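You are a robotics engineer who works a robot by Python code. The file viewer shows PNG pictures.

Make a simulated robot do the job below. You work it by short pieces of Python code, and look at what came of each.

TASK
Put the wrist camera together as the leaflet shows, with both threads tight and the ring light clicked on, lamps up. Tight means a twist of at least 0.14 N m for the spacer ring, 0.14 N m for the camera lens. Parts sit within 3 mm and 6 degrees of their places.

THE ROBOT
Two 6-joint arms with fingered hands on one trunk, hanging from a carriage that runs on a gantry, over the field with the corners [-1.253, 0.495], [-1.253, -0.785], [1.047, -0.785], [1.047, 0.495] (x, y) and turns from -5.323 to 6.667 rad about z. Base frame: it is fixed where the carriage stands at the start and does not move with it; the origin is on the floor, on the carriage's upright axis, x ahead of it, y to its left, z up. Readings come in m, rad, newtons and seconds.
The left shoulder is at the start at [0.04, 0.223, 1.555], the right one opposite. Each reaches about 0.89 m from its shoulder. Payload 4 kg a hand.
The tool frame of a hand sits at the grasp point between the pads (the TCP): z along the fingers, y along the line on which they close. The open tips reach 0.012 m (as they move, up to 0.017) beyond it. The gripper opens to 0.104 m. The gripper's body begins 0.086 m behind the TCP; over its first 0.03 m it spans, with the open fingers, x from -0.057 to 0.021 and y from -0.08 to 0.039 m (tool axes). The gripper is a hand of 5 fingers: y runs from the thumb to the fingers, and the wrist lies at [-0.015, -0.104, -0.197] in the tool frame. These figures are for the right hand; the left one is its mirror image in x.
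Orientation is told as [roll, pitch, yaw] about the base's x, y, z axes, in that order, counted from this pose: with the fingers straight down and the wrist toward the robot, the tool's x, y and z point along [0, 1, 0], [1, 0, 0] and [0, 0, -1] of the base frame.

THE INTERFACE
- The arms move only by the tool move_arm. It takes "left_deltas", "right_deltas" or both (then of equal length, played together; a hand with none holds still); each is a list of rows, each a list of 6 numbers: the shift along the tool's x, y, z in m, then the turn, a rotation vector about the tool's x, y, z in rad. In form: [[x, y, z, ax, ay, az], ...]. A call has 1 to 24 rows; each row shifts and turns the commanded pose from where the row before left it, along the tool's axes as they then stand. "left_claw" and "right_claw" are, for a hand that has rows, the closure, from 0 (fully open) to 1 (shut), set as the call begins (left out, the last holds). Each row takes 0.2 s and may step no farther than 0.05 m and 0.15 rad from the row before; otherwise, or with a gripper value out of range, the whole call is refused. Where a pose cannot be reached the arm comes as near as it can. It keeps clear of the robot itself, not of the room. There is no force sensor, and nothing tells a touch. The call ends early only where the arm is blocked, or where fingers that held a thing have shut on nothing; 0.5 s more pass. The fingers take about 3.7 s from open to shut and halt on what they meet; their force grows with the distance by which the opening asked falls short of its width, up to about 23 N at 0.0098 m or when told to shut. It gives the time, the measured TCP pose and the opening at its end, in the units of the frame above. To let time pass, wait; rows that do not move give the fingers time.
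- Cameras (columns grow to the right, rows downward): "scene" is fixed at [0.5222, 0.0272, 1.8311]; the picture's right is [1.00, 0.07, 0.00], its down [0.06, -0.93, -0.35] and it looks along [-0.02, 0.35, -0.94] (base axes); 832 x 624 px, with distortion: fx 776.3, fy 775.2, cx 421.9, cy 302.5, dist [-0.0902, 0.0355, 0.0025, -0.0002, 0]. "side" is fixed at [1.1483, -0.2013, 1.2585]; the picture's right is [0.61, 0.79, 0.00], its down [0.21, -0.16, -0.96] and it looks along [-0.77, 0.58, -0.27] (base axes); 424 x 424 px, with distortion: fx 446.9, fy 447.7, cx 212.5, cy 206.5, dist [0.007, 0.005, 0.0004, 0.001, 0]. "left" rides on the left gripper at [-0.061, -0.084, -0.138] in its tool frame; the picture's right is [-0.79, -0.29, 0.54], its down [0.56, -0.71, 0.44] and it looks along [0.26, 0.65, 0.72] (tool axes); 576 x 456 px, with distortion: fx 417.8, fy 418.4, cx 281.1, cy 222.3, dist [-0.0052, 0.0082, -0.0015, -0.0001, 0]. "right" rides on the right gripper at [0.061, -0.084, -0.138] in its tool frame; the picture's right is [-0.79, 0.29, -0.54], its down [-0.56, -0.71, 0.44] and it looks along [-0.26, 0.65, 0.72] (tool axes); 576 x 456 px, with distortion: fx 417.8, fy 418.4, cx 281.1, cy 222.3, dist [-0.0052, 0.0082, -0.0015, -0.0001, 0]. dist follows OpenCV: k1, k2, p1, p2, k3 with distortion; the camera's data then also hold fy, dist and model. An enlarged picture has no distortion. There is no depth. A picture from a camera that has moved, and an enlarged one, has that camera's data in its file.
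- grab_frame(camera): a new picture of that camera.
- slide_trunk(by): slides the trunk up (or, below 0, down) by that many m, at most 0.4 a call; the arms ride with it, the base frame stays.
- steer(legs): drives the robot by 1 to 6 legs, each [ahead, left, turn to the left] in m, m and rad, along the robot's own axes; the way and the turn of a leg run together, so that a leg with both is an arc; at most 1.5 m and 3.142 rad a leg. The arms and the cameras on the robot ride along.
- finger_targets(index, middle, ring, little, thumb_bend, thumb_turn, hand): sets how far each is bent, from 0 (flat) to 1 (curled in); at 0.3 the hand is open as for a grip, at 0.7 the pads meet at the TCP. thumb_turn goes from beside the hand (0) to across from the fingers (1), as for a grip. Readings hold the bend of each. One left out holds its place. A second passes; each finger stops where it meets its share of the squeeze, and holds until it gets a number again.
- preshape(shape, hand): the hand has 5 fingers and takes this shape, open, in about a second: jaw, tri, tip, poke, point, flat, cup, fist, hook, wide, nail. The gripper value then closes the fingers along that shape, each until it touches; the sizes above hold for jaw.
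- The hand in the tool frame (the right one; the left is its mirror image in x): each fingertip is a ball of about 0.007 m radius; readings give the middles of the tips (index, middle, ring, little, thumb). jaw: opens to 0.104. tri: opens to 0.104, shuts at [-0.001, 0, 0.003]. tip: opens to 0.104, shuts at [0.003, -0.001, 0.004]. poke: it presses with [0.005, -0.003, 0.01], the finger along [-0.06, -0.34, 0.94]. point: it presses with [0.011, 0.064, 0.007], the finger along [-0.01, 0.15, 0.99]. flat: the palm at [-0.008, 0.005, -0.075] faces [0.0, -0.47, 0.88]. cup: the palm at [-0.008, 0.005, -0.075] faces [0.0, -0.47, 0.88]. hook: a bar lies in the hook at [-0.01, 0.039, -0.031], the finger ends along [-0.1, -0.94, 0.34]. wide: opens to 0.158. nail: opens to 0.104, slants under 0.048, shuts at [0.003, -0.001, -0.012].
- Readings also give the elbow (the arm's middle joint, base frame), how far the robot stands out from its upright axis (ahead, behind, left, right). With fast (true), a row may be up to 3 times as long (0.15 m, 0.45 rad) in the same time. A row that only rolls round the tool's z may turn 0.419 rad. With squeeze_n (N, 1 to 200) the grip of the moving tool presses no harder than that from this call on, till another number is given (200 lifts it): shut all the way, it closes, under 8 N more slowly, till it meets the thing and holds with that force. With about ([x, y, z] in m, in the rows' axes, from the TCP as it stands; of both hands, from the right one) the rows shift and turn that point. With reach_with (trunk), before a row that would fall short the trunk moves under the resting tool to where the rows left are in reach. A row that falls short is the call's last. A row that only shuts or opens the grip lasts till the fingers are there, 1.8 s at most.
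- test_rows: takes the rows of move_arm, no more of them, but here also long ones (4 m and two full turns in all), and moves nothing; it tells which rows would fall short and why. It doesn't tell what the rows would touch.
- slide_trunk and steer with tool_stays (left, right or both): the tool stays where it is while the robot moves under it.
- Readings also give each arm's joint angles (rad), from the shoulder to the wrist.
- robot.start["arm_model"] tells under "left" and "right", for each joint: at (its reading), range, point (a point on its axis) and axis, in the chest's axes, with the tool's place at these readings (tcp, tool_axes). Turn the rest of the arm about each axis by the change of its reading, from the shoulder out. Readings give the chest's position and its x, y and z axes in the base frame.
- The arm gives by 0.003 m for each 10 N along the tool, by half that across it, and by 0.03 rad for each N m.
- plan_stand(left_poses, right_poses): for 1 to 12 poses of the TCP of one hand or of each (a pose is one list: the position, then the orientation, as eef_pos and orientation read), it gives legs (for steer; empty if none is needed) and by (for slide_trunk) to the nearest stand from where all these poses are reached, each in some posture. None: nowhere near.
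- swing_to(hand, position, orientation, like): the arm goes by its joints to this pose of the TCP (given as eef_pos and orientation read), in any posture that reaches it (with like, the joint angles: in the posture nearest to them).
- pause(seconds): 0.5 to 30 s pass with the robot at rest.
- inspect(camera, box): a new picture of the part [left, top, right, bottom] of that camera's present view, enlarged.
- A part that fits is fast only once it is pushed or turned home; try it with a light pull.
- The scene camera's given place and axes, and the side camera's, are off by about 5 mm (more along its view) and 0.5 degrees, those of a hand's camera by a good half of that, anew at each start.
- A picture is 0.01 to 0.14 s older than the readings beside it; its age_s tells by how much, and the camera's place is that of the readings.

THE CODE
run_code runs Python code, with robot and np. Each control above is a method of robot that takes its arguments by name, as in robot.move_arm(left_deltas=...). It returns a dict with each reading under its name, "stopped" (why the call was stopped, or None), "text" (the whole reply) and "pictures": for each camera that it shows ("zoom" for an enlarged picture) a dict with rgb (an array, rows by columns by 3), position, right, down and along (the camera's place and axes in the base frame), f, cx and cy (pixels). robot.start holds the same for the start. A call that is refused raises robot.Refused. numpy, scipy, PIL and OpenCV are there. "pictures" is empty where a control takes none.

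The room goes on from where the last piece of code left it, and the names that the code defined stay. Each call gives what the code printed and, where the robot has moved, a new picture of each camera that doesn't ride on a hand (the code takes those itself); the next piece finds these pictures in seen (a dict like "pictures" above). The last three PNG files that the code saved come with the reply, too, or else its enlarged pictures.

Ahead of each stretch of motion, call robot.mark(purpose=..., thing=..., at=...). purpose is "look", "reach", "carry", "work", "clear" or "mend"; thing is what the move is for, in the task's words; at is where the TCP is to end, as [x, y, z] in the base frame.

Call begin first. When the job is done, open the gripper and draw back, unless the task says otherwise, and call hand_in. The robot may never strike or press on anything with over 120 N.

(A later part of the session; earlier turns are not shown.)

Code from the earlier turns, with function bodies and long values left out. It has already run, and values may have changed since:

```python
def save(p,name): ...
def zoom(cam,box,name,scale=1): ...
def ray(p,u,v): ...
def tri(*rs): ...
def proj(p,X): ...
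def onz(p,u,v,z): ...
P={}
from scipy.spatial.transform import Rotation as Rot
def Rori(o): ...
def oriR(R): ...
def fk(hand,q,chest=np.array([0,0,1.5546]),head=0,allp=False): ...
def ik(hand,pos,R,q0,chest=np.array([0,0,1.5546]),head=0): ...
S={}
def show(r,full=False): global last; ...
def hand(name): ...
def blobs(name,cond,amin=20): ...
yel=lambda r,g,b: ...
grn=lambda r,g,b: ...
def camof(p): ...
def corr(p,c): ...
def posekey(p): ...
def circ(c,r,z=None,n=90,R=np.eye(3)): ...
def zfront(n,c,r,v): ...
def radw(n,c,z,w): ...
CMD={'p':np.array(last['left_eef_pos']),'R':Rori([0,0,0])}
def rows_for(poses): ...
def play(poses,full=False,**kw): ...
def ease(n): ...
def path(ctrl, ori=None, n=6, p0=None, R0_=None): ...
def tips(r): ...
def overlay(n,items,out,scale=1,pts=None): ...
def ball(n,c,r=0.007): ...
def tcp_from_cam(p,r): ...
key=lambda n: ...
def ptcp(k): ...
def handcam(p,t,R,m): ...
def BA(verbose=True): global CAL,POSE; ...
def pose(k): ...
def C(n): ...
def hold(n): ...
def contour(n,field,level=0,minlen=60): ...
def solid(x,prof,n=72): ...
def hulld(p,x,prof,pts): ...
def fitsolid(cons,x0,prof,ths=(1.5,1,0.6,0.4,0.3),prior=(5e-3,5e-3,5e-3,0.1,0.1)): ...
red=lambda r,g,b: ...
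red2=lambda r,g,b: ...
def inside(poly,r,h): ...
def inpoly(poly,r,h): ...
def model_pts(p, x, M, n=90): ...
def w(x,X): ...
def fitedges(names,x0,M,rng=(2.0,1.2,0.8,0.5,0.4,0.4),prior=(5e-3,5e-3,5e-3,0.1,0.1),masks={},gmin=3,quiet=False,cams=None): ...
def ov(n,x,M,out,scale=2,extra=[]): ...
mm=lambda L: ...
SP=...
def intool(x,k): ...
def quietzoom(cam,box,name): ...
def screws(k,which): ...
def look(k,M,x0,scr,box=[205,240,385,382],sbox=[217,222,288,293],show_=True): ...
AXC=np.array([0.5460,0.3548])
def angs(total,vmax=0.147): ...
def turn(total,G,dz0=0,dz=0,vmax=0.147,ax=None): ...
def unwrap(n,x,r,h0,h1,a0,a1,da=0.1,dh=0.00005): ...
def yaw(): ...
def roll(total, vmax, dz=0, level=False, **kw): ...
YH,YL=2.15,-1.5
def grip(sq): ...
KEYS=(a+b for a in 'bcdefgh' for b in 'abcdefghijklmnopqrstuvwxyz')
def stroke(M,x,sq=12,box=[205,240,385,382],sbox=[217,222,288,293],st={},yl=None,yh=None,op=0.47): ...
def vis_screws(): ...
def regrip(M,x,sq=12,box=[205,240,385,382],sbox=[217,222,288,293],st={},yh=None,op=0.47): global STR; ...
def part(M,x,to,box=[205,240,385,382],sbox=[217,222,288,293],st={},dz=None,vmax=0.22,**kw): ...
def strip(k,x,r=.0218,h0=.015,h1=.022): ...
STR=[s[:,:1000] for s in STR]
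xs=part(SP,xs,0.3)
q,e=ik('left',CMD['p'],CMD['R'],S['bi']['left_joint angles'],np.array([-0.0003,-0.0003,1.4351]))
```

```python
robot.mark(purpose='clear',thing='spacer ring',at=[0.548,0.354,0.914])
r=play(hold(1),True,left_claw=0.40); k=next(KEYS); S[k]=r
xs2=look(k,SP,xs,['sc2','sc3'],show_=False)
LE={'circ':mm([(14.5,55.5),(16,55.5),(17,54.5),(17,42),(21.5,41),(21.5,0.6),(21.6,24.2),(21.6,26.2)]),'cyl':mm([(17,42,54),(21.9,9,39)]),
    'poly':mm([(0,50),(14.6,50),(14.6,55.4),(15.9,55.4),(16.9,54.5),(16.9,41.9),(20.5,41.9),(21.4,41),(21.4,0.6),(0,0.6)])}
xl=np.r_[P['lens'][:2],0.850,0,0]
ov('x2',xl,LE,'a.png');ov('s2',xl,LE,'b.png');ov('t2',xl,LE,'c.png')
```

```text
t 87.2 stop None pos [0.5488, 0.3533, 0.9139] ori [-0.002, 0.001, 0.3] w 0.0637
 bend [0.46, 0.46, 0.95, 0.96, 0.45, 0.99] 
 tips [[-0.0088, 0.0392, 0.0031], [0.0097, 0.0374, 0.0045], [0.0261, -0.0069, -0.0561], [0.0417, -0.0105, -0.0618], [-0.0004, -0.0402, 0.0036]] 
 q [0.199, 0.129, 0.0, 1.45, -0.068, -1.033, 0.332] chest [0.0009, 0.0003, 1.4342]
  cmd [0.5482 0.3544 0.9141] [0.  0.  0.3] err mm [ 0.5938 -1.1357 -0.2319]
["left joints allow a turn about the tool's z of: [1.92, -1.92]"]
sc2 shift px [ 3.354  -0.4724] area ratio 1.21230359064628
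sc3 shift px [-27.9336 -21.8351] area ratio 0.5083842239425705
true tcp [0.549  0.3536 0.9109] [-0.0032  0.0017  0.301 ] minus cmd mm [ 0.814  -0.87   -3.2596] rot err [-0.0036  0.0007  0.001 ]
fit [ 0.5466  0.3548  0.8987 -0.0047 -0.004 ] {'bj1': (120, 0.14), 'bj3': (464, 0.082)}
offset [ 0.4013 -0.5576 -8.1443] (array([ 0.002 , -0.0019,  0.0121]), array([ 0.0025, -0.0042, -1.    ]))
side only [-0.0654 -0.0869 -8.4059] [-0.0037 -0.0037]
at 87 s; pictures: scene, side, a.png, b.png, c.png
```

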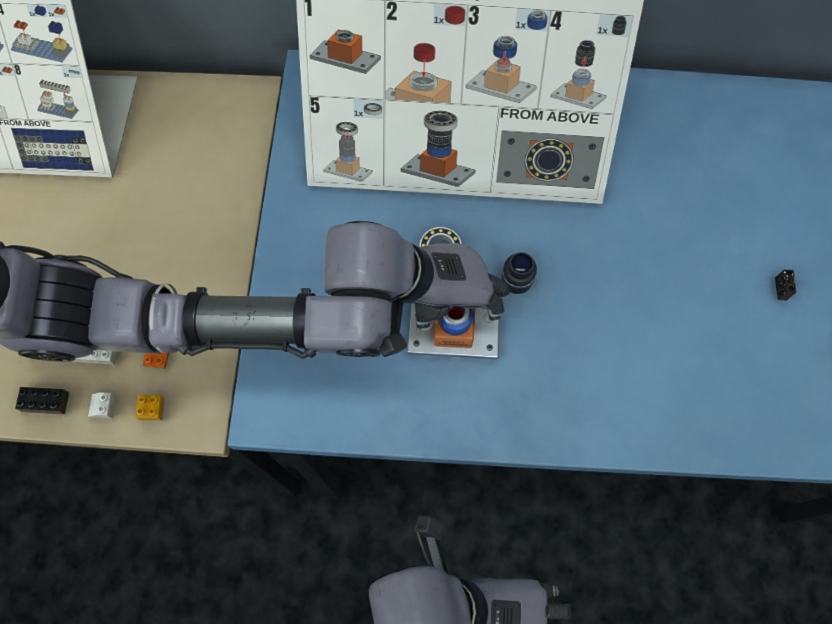

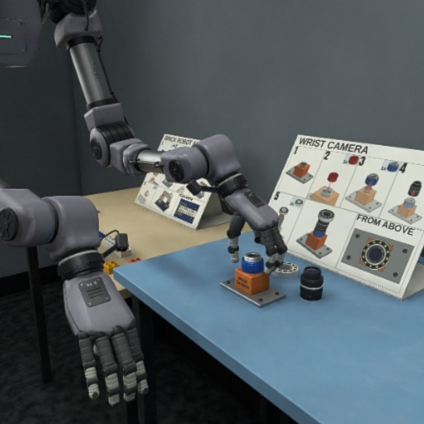

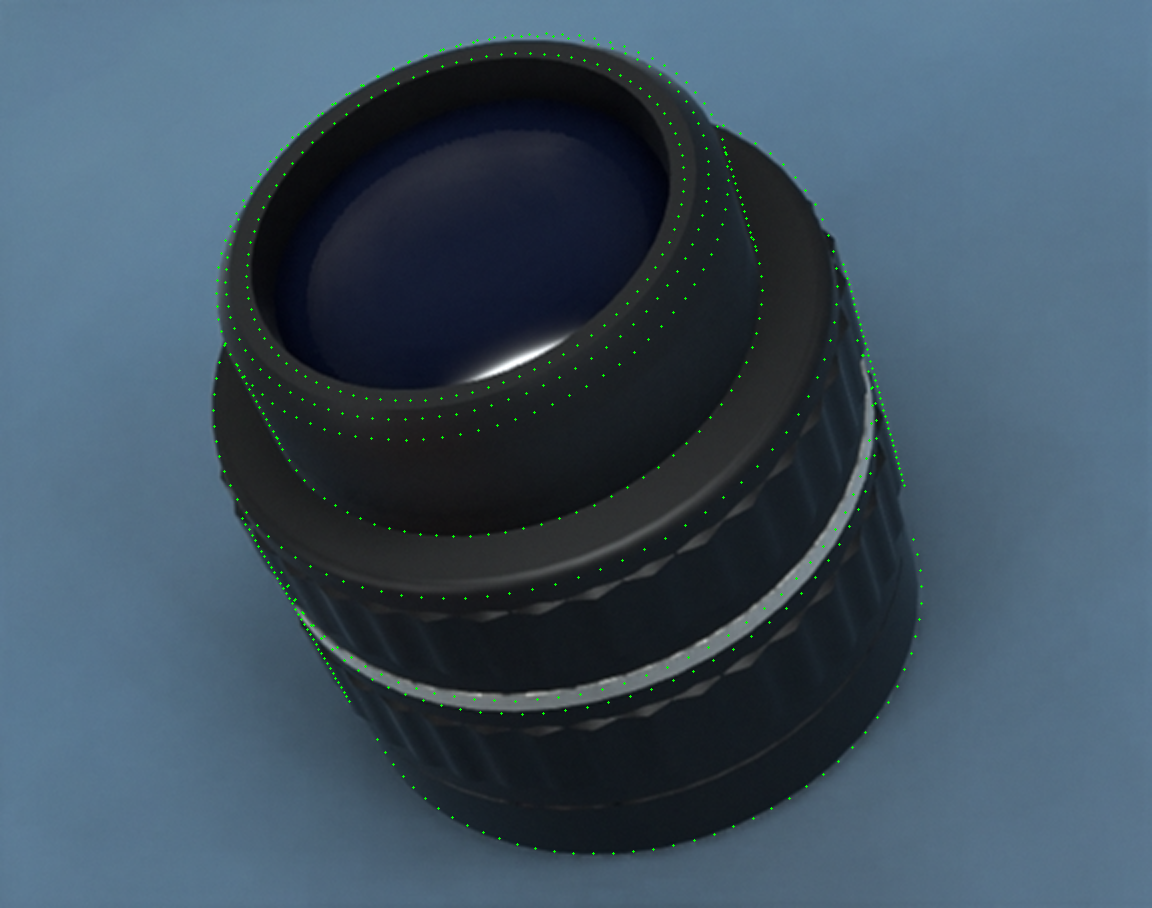

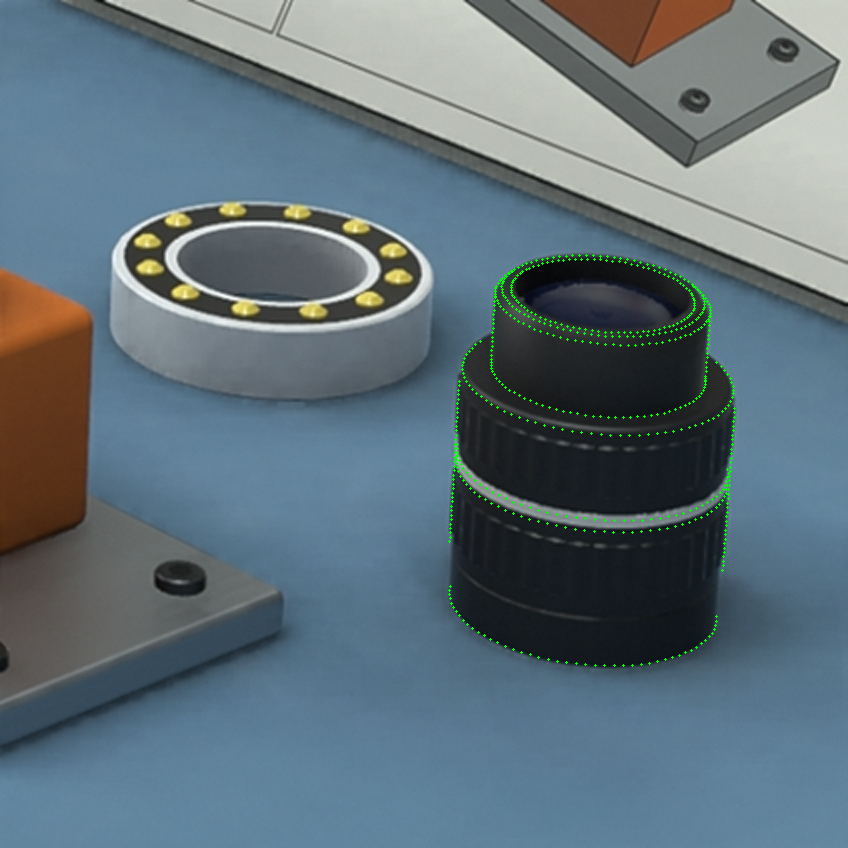

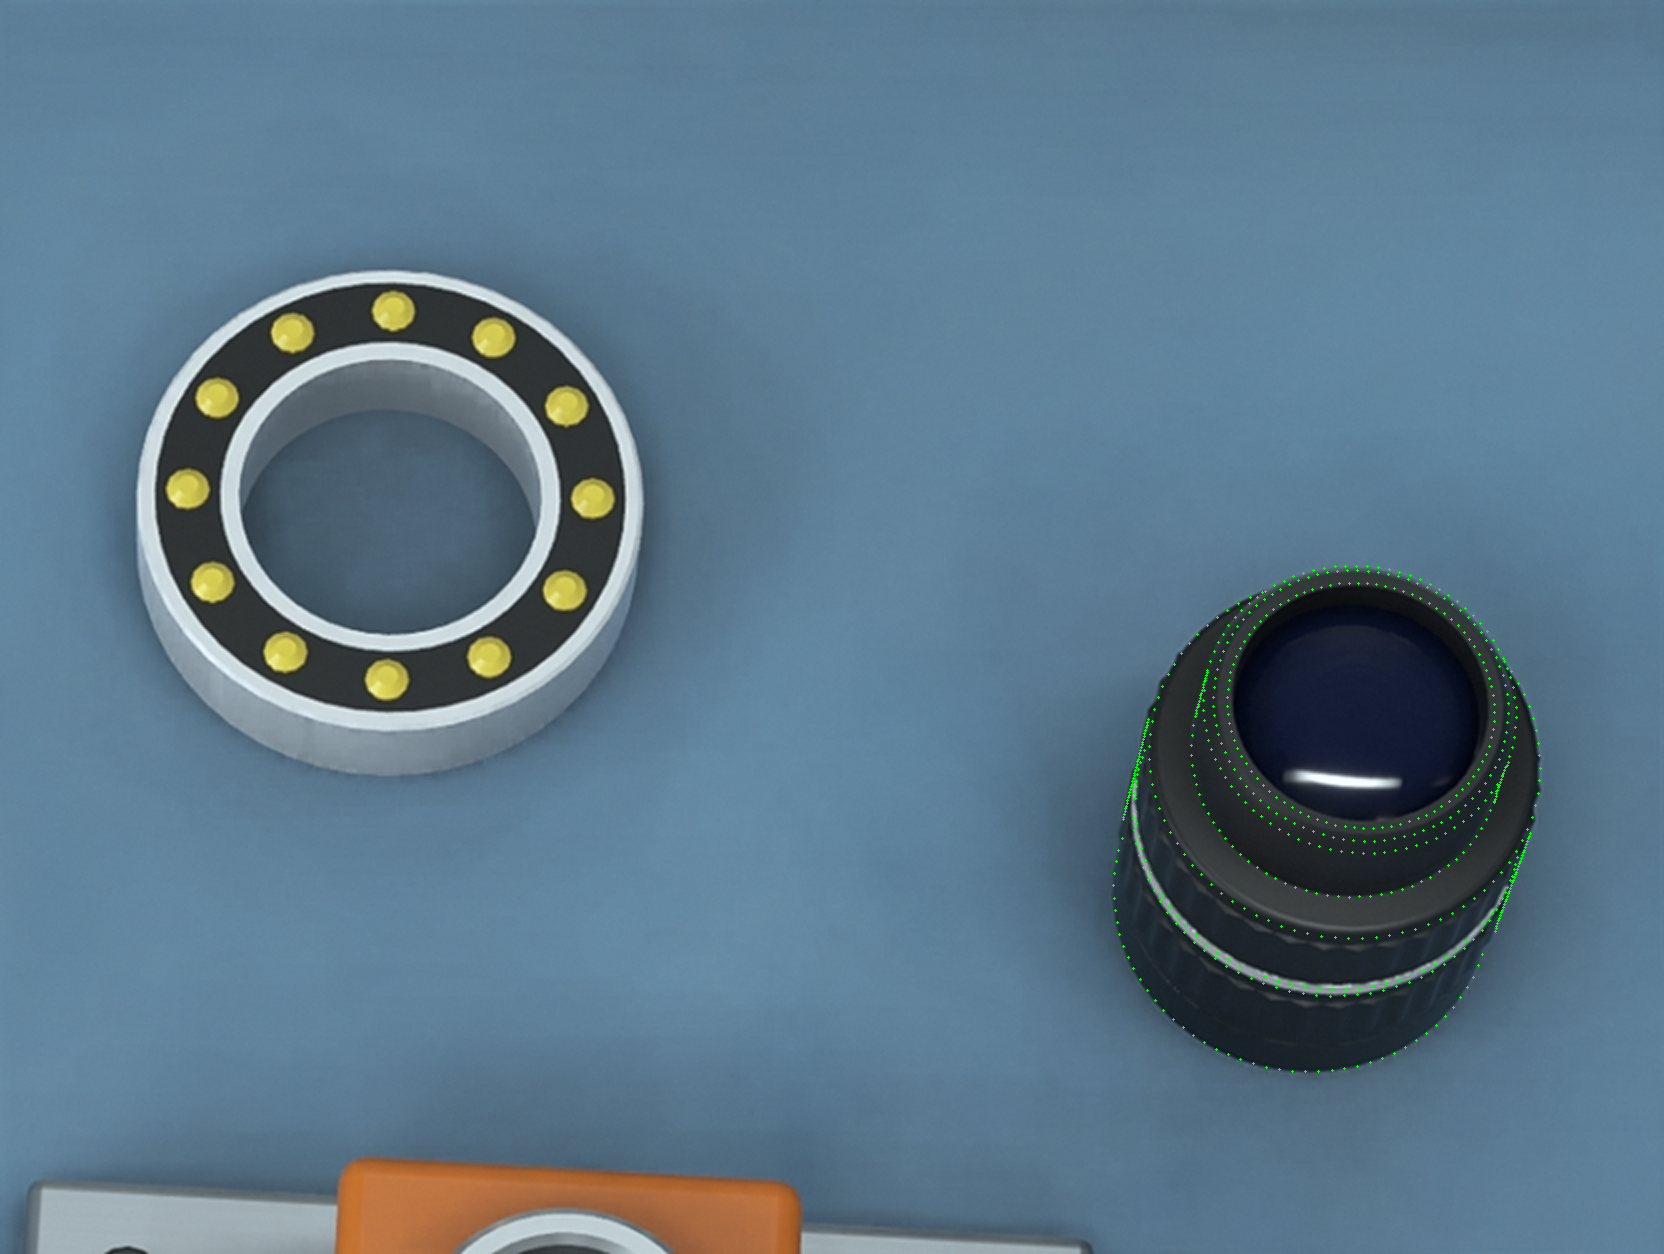

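```python
LE={'circ':mm([(13.8,56),(15.3,56),(17,53.5),(17,42),(21.5,41),(21.5,0.6),(21.6,24.8),(21.6,26.7)]),'cyl':mm([(17,42,53),(21.9,9,39)]),
    'poly':mm([(0,50),(13.9,50),(13.9,55.9),(15.2,55.9),(16.9,53.5),(16.9,41.9),(20.5,41.9),(21.4,41),(21.4,0.6),(0,0.6)])}
xl=fitedges(['x2','s2','t2'],xl,LE,rng=(.8,.5,.4,.4))
for n in['x2','s2','t2']: fitedges([n],xl,LE,rng=(.8,.5,.4,.4),prior=(5e-3,5e-3,1e-4,.1,.1))
yl_=0.6; Gl=np.array([0.0012,-0.0022,0])
tg=xl[:3]-Rori([0,0,yl_])@Gl-[0.0004,0.0001,0]
robot.mark(purpose='reach',thing='camera lens',at=[float(tg[0]),float(tg[1]),0.884])
c=CMD['p']
ps=path([c+[0,0,0.055],c+[0.015,0.015,0.06],[tg[0],tg[1],0.965],[tg[0],tg[1],0.922]],[0,0,yl_],n=10)
print(np.array([p for p,R in ps])); tr=robot.test_rows(left_deltas=rows_for(ps+[(np.r_[tg[:2],0.884],ps[-1][1])]))['text']; print(tr); assert 'every row' in tr
r=play(ps,True); k=next(KEYS); S[k]=r
hand(k+'0'); zoom('left',[230,250,420,400],k+'1'); quietzoom('side',[275,240,346,311],k+'3')
x=fitedges([k+'1'],xl,LE); print(intool(x,k)); ov(k+'1',x,LE,'a.png',1); fitedges([k+'3'],xl,LE,prior=(5e-3,5e-3,1e-4,.1,.1))
```

```text
fit [0.6291 0.4356 0.85   0.0011 0.0007] {'x2': (464, 0.067), 's2': (460, 0.088), 't2': (492, 0.114)}
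fit [0.629  0.4356 0.85   0.0032 0.0008] {'x2': (465, 0.061)}
fit [ 0.6292  0.4353  0.85   -0.0024 -0.0016] {'s2': (463, 0.087)}
fit [ 0.6291  0.4355  0.85   -0.0004  0.0005] {'t2': (498, 0.111)}
[[0.5485 0.3547 0.9246]
 [0.5501 0.3563 0.9383]
 [0.5549 0.3611 0.9513]
 [0.5647 0.3707 0.9604]
 [0.5798 0.3855 0.9636]
 [0.5976 0.4029 0.9605]
 [0.614  0.4189 0.9524]
 [0.6251 0.4298 0.9413]
 [0.6302 0.4347 0.9302]
 [0.6312 0.4357 0.922 ]]
every row is in reach
left fingertips at the last pose, as now bent (base frame): [[0.669, 0.45, 0.881], [0.658, 0.465, 0.881], [0.612, 0.453, 0.941], [0.6, 0.465, 0.947], [0.599, 0.413, 0.882]]
t 89.7 stop None pos [0.63, 0.4353, 0.9229] ori [-0.001, 0.003, 0.599] w 0.0639
 bend [0.45, 0.46, 0.95, 0.96, 0.45, 0.99] 
 tips [[-0.0088, 0.0392, 0.0031], [0.0097, 0.0374, 0.0045], [0.0261, -0.0069, -0.0561], [0.042, -0.0086, -0.062], [-0.0004, -0.0402, 0.0036]] 
 q [0.539, 0.195, 0.0, 0.922, -0.19, -0.916, 0.621] chest [0.0009, 0.0003, 1.4342]
  cmd [0.6312 0.4357 0.922 ] [0.  0.  0.6] err mm [-1.1558 -0.4048  0.9   ]
["left joints allow a turn about the tool's z of: [1.047, -0.873]"]
bk1 3.02 times; it has an f, cx and cy of its own (454, 576, 3) 1263.0 154.9 -83.8
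fit [0.6291 0.4354 0.8503 0.0018 0.0008] {'bk1': (437, 0.047)}
(array([ 0.0007, -0.0004,  0.0726]), array([-0.003 , -0.0033, -1.    ]))
fit [ 0.6294  0.4353  0.85   -0.0021 -0.0014] {'bk3': (457, 0.089)}
at 90 s; pictures: scene, side, bk0.png, bk1.png, a.png
```

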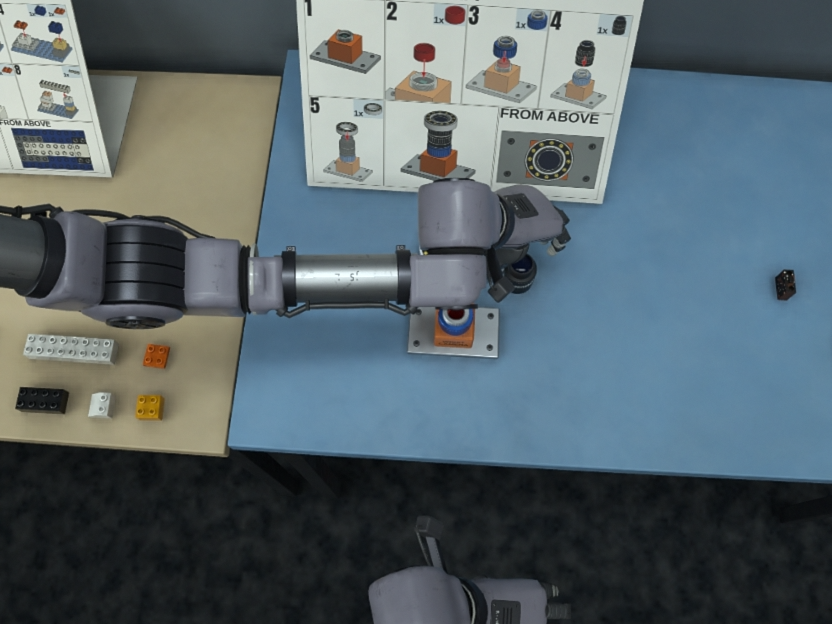

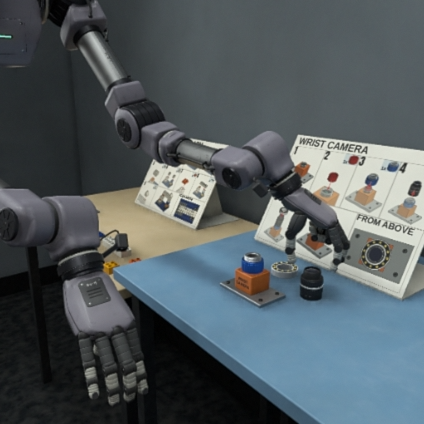

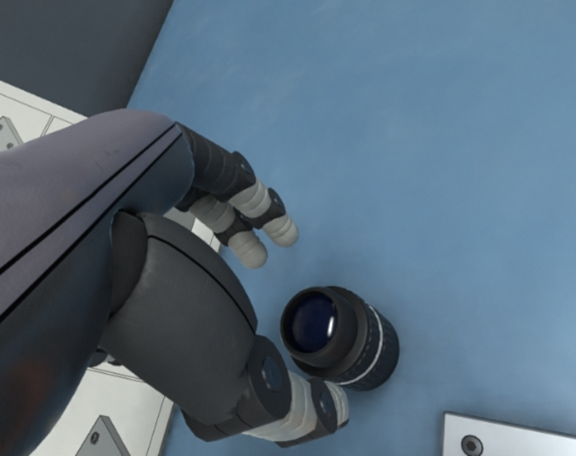

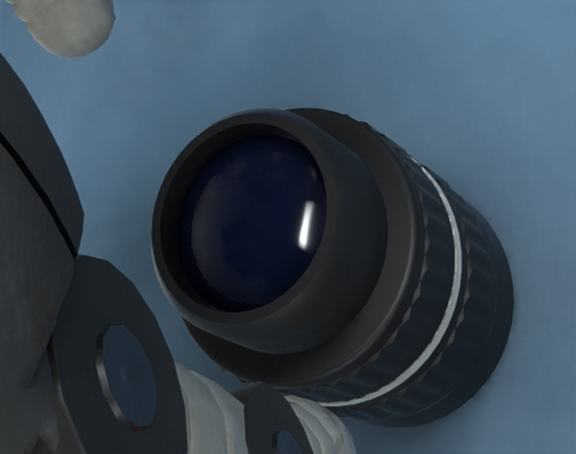

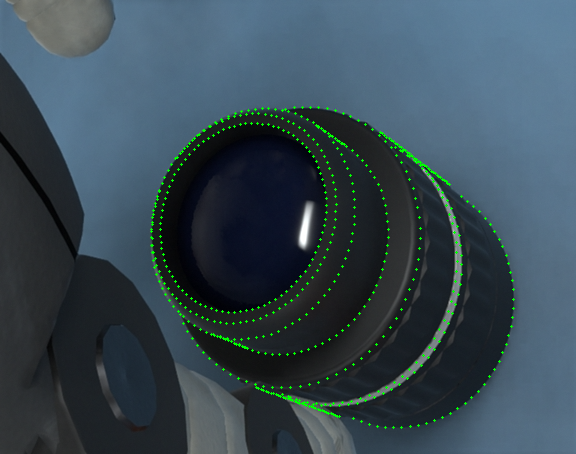

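```python
p=CMD['p']+CMD['R']@[-0.0003,0.0011,0]
r=play(path([[p[0],p[1],0.91],[p[0],p[1],0.8832]],n=5))
k=next(KEYS); S[k]=grip(12)
LB=[180,235,390,400]
hand(k+'0'); quietzoom('left',LB,k+'1'); zoom('side',[275,240,346,311],k+'3',2)
x=fitedges([k+'1'],xl,LE); print(intool(x,k)); ov(k+'1',x,LE,'a.png',1); fitedges([k+'3'],xl,LE,prior=(5e-3,5e-3,1e-3,.1,.1)); kl=k
```

```text
t 91.0 stop None pos [0.6328, 0.4342, 0.8845] ori [-0.003, 0.002, 0.599] w 0.0639
  cmd [0.6322 0.4361 0.8832] [0.  0.  0.6] err mm [ 0.5669 -1.8783  1.3   ]
["left joints allow a turn about the tool's z of: [0.873, -0.524]"]
t 93.1 stop None pos [0.6323, 0.4342, 0.8843] ori [-0.001, 0.002, 0.599] w 0.0341
   tips [[-0.0073, 0.0219, 0.0037], [0.01, 0.0223, 0.0043], [-0.0002, -0.0287, 0.0033]]
bl3 5.98 times; it has an f, cx and cy of its own (424, 424, 3) 2674.4 -373.5 -199.7
fit [0.6283 0.4343 0.851  0.0002 0.0057] {'bl1': (257, 0.063)}
(array([ 0.0024, -0.0031,  0.0333]), array([-0.0044,  0.0026, -1.    ]))
fit [ 0.6284  0.435   0.85   -0.0081 -0.    ] {'bl3': (415, 0.087)}
at 93 s; pictures: scene, side, bl0.png, bl3.png, a.png
```

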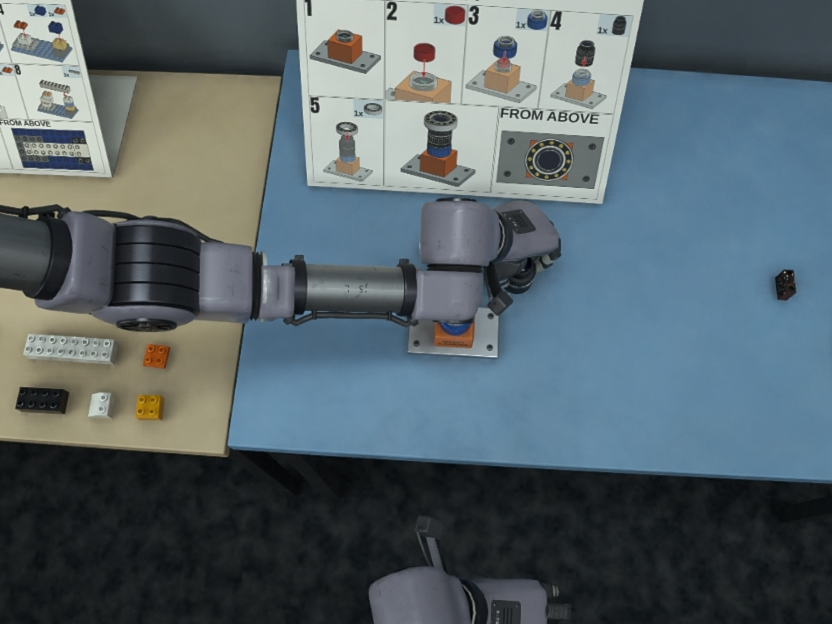

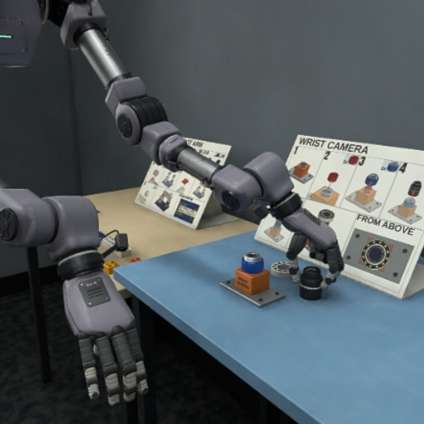

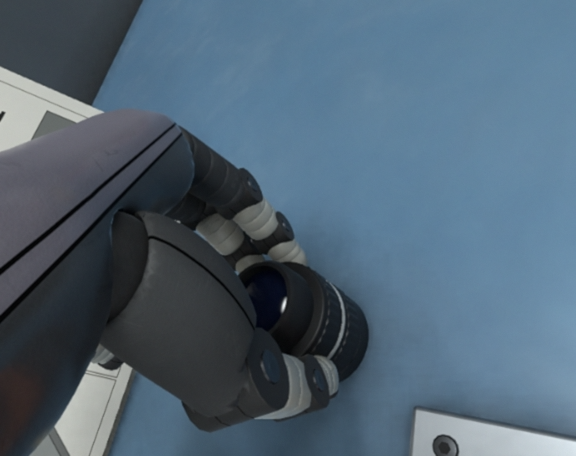

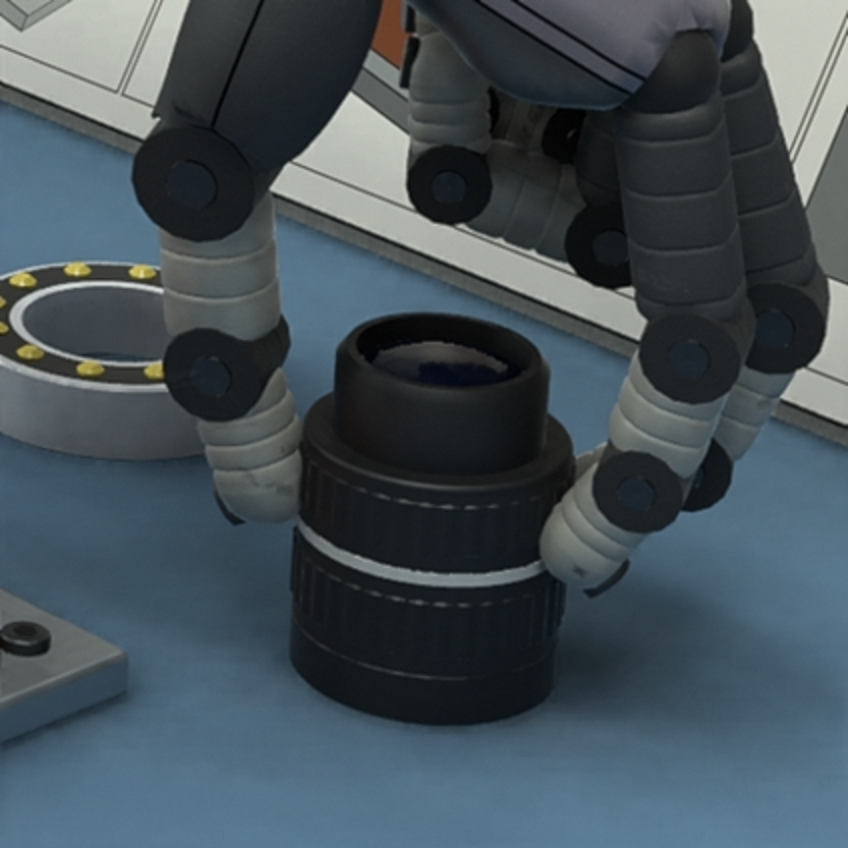

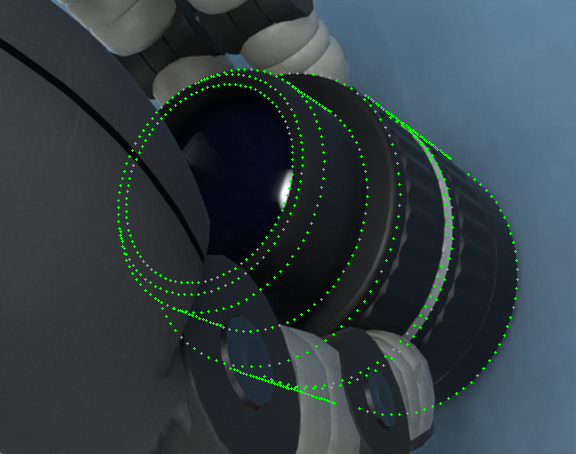

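```python
Gl=np.array([0.002,-0.003,0.0333]); ZS=P['mount'][2]-0.0084+0.030
tg=np.r_[AXC,ZS+0.006]-Rori([0,0,YH])@Gl
robot.mark(purpose='carry',thing='camera lens',at=[float(tg[0]),float(tg[1]),0.957])
c=CMD['p']
ps=path([c+[0,0,0.09],c+[-0.03,-0.03,0.115],tg+[0,0,0.03],tg],[0,0,YH],n=15)
print(np.array([np.r_[p,np.linalg.norm((p+R@Gl)[:2]-AXC),p[2]-0.0333-ZS] for p,R in ps])); tr=robot.test_rows(left_deltas=rows_for(ps))['text']; print(tr); assert 'every row' in tr
r=play(ps,True); k=next(KEYS); S[k]=r
SB=[217,212,288,283]
xl=look(k,LE,np.r_[P['mount'][:2],ZS+0.006,0,0],['sc2','sc3'],LB,SB); print('above spacer top',(xl[2]-ZS)*1000)
print(fitedges([k+'1'],xl,LE)[:3]-P['mount'])
xsp=np.r_[P['mount']-[0,0,.0084],0,0]
ov(k+'1',xl,LE,'a.png',2,extra=[circ(xsp[:3]+[0,0,.0006],.0215),circ(xsp[:3]+[0,0,.0212],.0215)])
```

```text
[[ 0.6321  0.4359  0.8938  0.1155 -0.068 ]
 [ 0.6312  0.4351  0.908   0.1142 -0.0538]
 [ 0.6292  0.4331  0.9243  0.1111 -0.0375]
 [ 0.6252  0.4293  0.941   0.1055 -0.0208]
 [ 0.619   0.4234  0.9565  0.0968 -0.0053]
 [ 0.6104  0.4155  0.9695  0.085   0.0077]
 [ 0.5998  0.4058  0.9792  0.0706  0.0175]
 [ 0.5881  0.3952  0.9854  0.0547  0.0236]
 [ 0.5763  0.3847  0.988   0.039   0.0262]
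 [ 0.5656  0.3753  0.9875  0.025   0.0258]
 [ 0.5571  0.3679  0.9848  0.0139  0.023 ]
 [ 0.5512  0.3628  0.9806  0.0063  0.0188]
 [ 0.5478  0.3599  0.9758  0.002   0.014 ]
 [ 0.5463  0.3587  0.9713  0.0003  0.0095]
 [ 0.546   0.3584  0.9678  0.      0.006 ]]
every row is in reach
left fingertips at the last pose, as now bent (base frame): [[0.541, 0.38, 0.965], [0.527, 0.371, 0.965], [0.529, 0.338, 1.03], [0.517, 0.328, 1.035], [0.563, 0.334, 0.966]]
t 96.6 stop None pos [0.5482, 0.3586, 0.968] ori [-0.002, 0.0, 2.147] w 0.0338
 bend [0.59, 0.59, 1.0, 1.0, 0.57, 1.0] 
 tips [[-0.0069, 0.0206, 0.0037], [0.01, 0.0223, 0.0043], [0.0277, -0.0049, -0.0658], [0.0434, -0.0068, -0.071], [-0.0002, -0.0287, 0.0033]] 
 q [0.689, -0.026, 0.0, 0.803, -0.567, -1.845, 2.112] chest [0.001, 0.0003, 1.4342]
  cmd [0.546  0.3584 0.9678] [0.   0.   2.15] err mm [2.1683 0.1946 0.2133]
["left joints allow a turn about the tool's z of: [4.014, -0.524]"]
sc2 shift px [23.5551  8.8928] area ratio 1.1622710689325193
sc3 shift px [23.074   7.1018] area ratio 1.094062342423869
true tcp [0.5465 0.3588 0.9685] [-0.0026 -0.0013  2.1471] minus cmd mm [0.4371 0.3734 0.754 ] rot err [ 0.0025 -0.0014 -0.0029]
fit [ 0.5457  0.355   0.9343 -0.0015 -0.0141] {'bm1': (250, 0.113), 'bm3': (291, 0.243)}
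offset [-0.4827 -0.3853 27.4095] (array([ 0.0028, -0.0028,  0.0342]), array([ 0.0084,  0.0103, -0.9999]))
side only [-0.187  -0.2163 27.3795] [ 0.0142 -0.0197]
above spacer top 5.809458141767587
fit [ 0.5463  0.3553  0.9349  0.0086 -0.0145] {'bm1': (267, 0.064)}
[ 0.     -0.0001  0.0281]
at 97 s; pictures: scene, side, b.png, a.png
```

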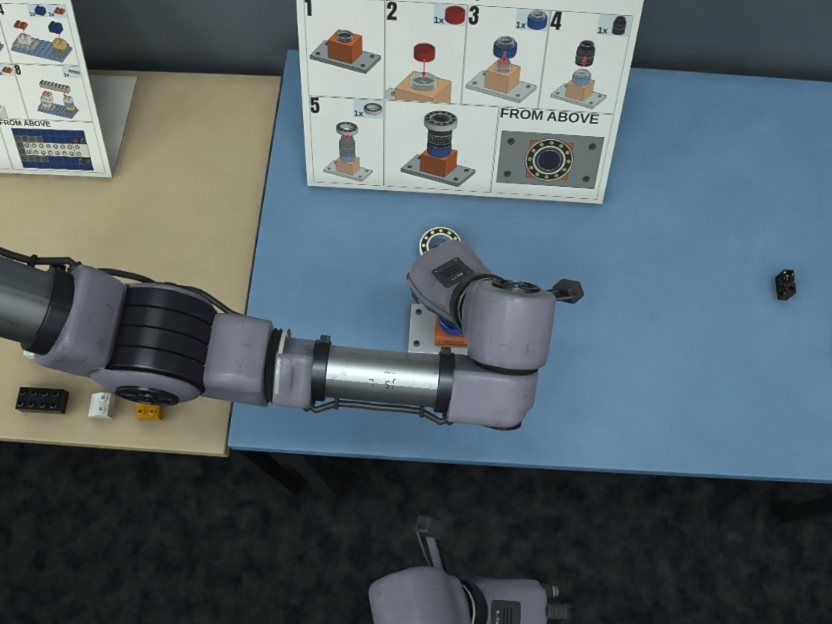

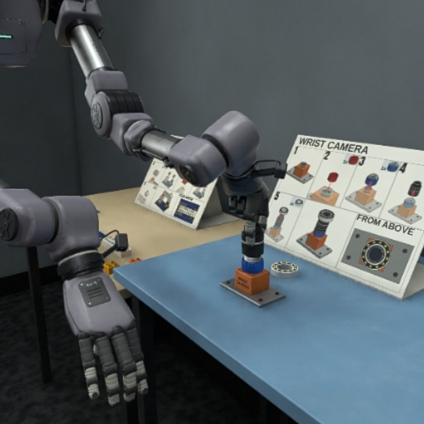

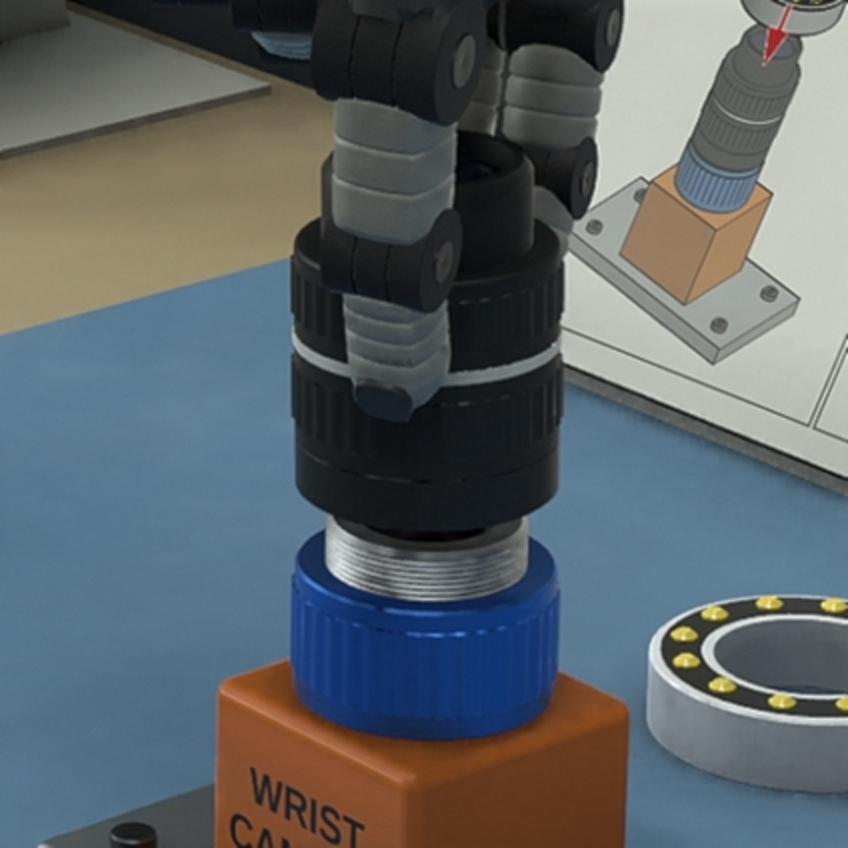

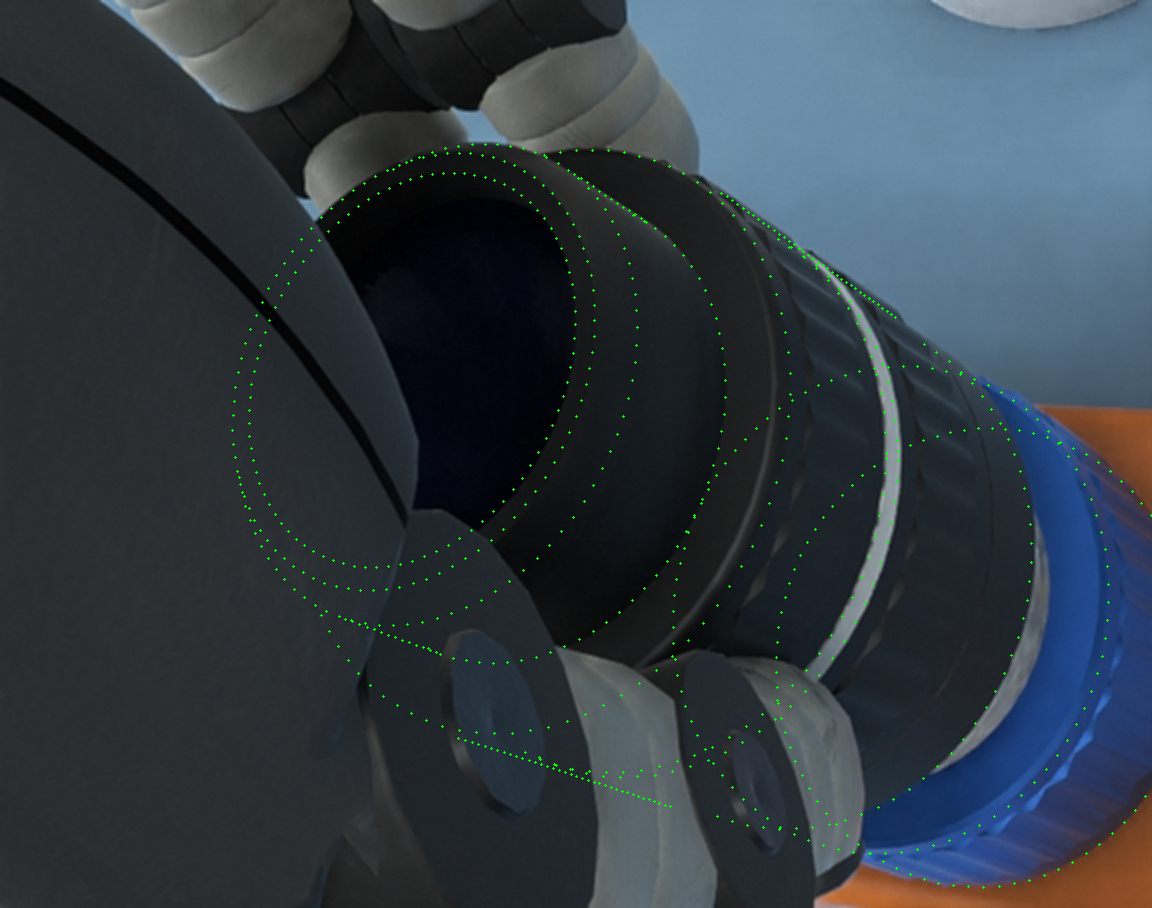

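```python
Gl=np.array([0.0023,-0.0029,0.0338])
b0=CMD['p']+CMD['R']@Gl
Rn=Rot.from_rotvec([-0.005,0.011,0]).as_matrix()@CMD['R']
b1=b0+[0.0001,0.0001,-0.006-0.0058]
r=play(path([b1-Rn@Gl+[0,0,0.008],b1-Rn@Gl],Rn,n=6),True); k=next(KEYS); S[k]=r
xl=look(k,LE,np.r_[P['mount'][:2],ZS-0.005,0,0],['sc2','sc3'],LB,SB); print('above spacer top',(xl[2]-ZS)*1000, 'ZS',(ZS-P['mount'][2])*1000)
```

```text
t 97.9 stop None pos [0.5471, 0.3588, 0.9574] ori [0.009, 0.002, 2.145] w 0.0339
 bend [0.59, 0.59, 1.0, 1.0, 0.57, 1.0] 
 tips [[-0.0069, 0.0206, 0.0037], [0.01, 0.0223, 0.0043], [0.0277, -0.0049, -0.0658], [0.0434, -0.0068, -0.071], [-0.0002, -0.0287, 0.0033]] 
 q [0.703, -0.021, 0.0, 0.745, -0.55, -1.815, 2.124] chest [0.0009, 0.0002, 1.4342]
  cmd [0.5465 0.3587 0.956 ] [ 0.0119 -0.0018  2.15  ] err mm [0.5966 0.1256 1.4379]
["left joints allow a turn about the tool's z of: [4.014, -0.349]"]
sc2 shift px [3.7248 8.7037] area ratio 1.1509990554049894
sc3 shift px [4.5452 8.4505] area ratio 1.0876054814030325
true tcp [0.5469 0.3594 0.9575] [0.0096 0.001  2.145 ] minus cmd mm [0.4327 0.71   1.5162] rot err [-0.0011 -0.0035 -0.005 ]
fit [ 0.5461  0.3552  0.9238 -0.009   0.0039] {'bn1': (264, 0.107), 'bn3': (285, 0.172)}
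offset [-0.1607 -0.2246 16.9252] (array([ 0.0027, -0.003 ,  0.0337]), array([ 0.0015,  0.0044, -1.    ]))
side only [-0.0951 -0.1193 16.7507] [-0.0082 -0.006 ]
above spacer top -4.674773091350115 ZS 21.600000000000065
at 98 s; pictures: scene, side, a.png, b.png
```

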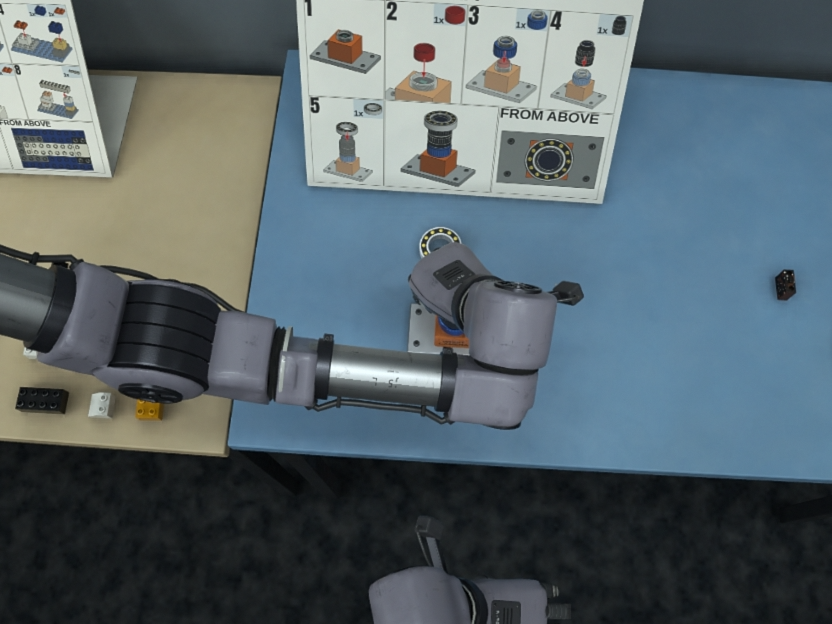

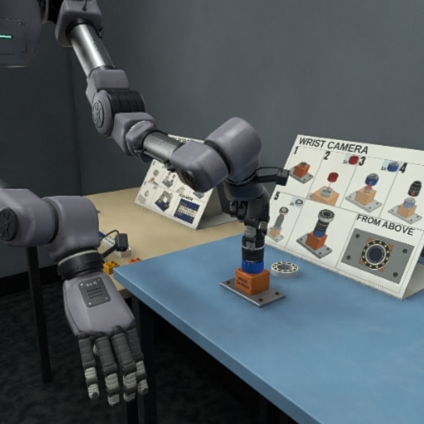

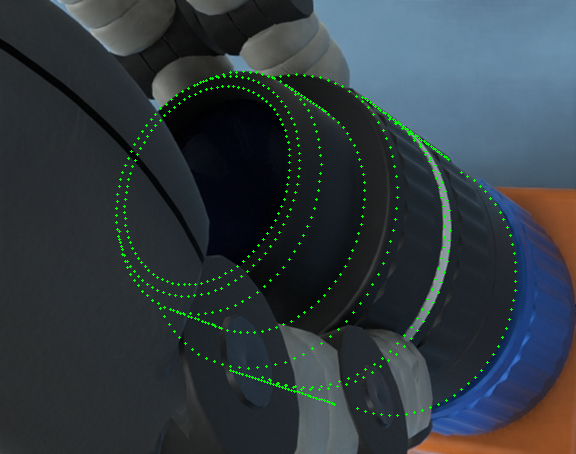

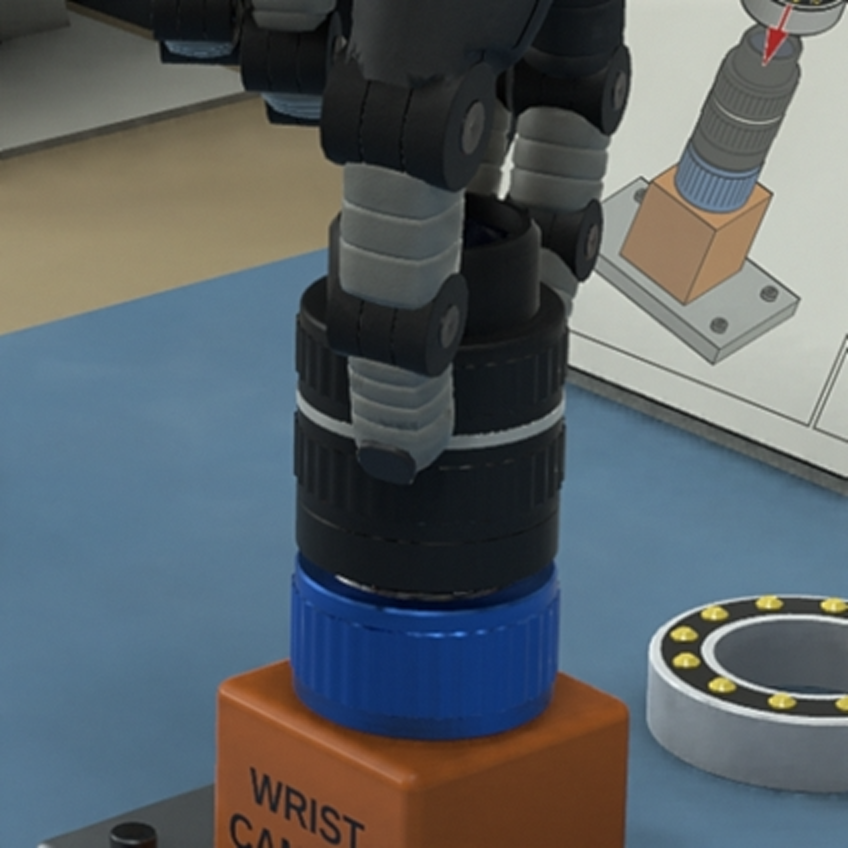

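```python
LST=dict(r=.0218,h0=.019,h1=.026); LK=dict(box=LB,sbox=SB,st=LST)
STR=[strip(k,xl,**LST)]
robot.mark(purpose='work',thing='camera lens',at=[0.545,0.353,0.956])
G0=np.array([0.0023,-0.003,0.0338]); AXC=np.array([0.5458,0.3551])
tr=robot.test_rows(left_deltas=[[0,0,0,0,0,0.365]]*10)['text']; print(tr); assert 'every row' in tr
xl=part(LE,xl,YL,dz=-0.0006,level=True,**LK)
```

```text
every row is in reach
left fingertips at the last pose, as now bent (base frame): [[0.542, 0.337, 0.953], [0.559, 0.337, 0.953], [0.575, 0.366, 1.023], [0.591, 0.369, 1.027], [0.546, 0.387, 0.954]]
t 102.1 stop None pos [0.5452, 0.351, 0.9571] ori [0.004, -0.003, -1.505] w 0.0341
  cmd [0.5437 0.3519 0.9554] [ 0.   0.  -1.5] err mm [ 1.482  -0.9448  1.7135] tips [[-0.0069, 0.0206, 0.0037], [0.01, 0.0223, 0.0043], [-0.0002, -0.0287, 0.0033]]
sc1 shift px [-16.6419  -5.0427] area ratio 1.1261403243816095
sc4 shift px [-21.7176  -5.0221] area ratio 1.0985942335316674
true tcp [0.544  0.3521 0.9567] [ 0.0034 -0.0039 -1.505 ] minus cmd mm [0.318  0.1738 1.2967] rot err [-0.0036 -0.0037 -0.005 ]
fit [ 0.5465  0.355   0.9233  0.0007 -0.0001] {'bo1': (235, 0.068), 'bo3': (300, 0.16)}
offset [ 0.2399 -0.374  16.4607] (array([ 0.0025, -0.0029,  0.0333]), array([ 0.0032,  0.0046, -1.    ]))
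side only [-0.0654 -0.0659 15.982 ] [-0.0063 -0.01  ]
bo
at 102 s; pictures: scene, side, a.png, b.png, c.png
```

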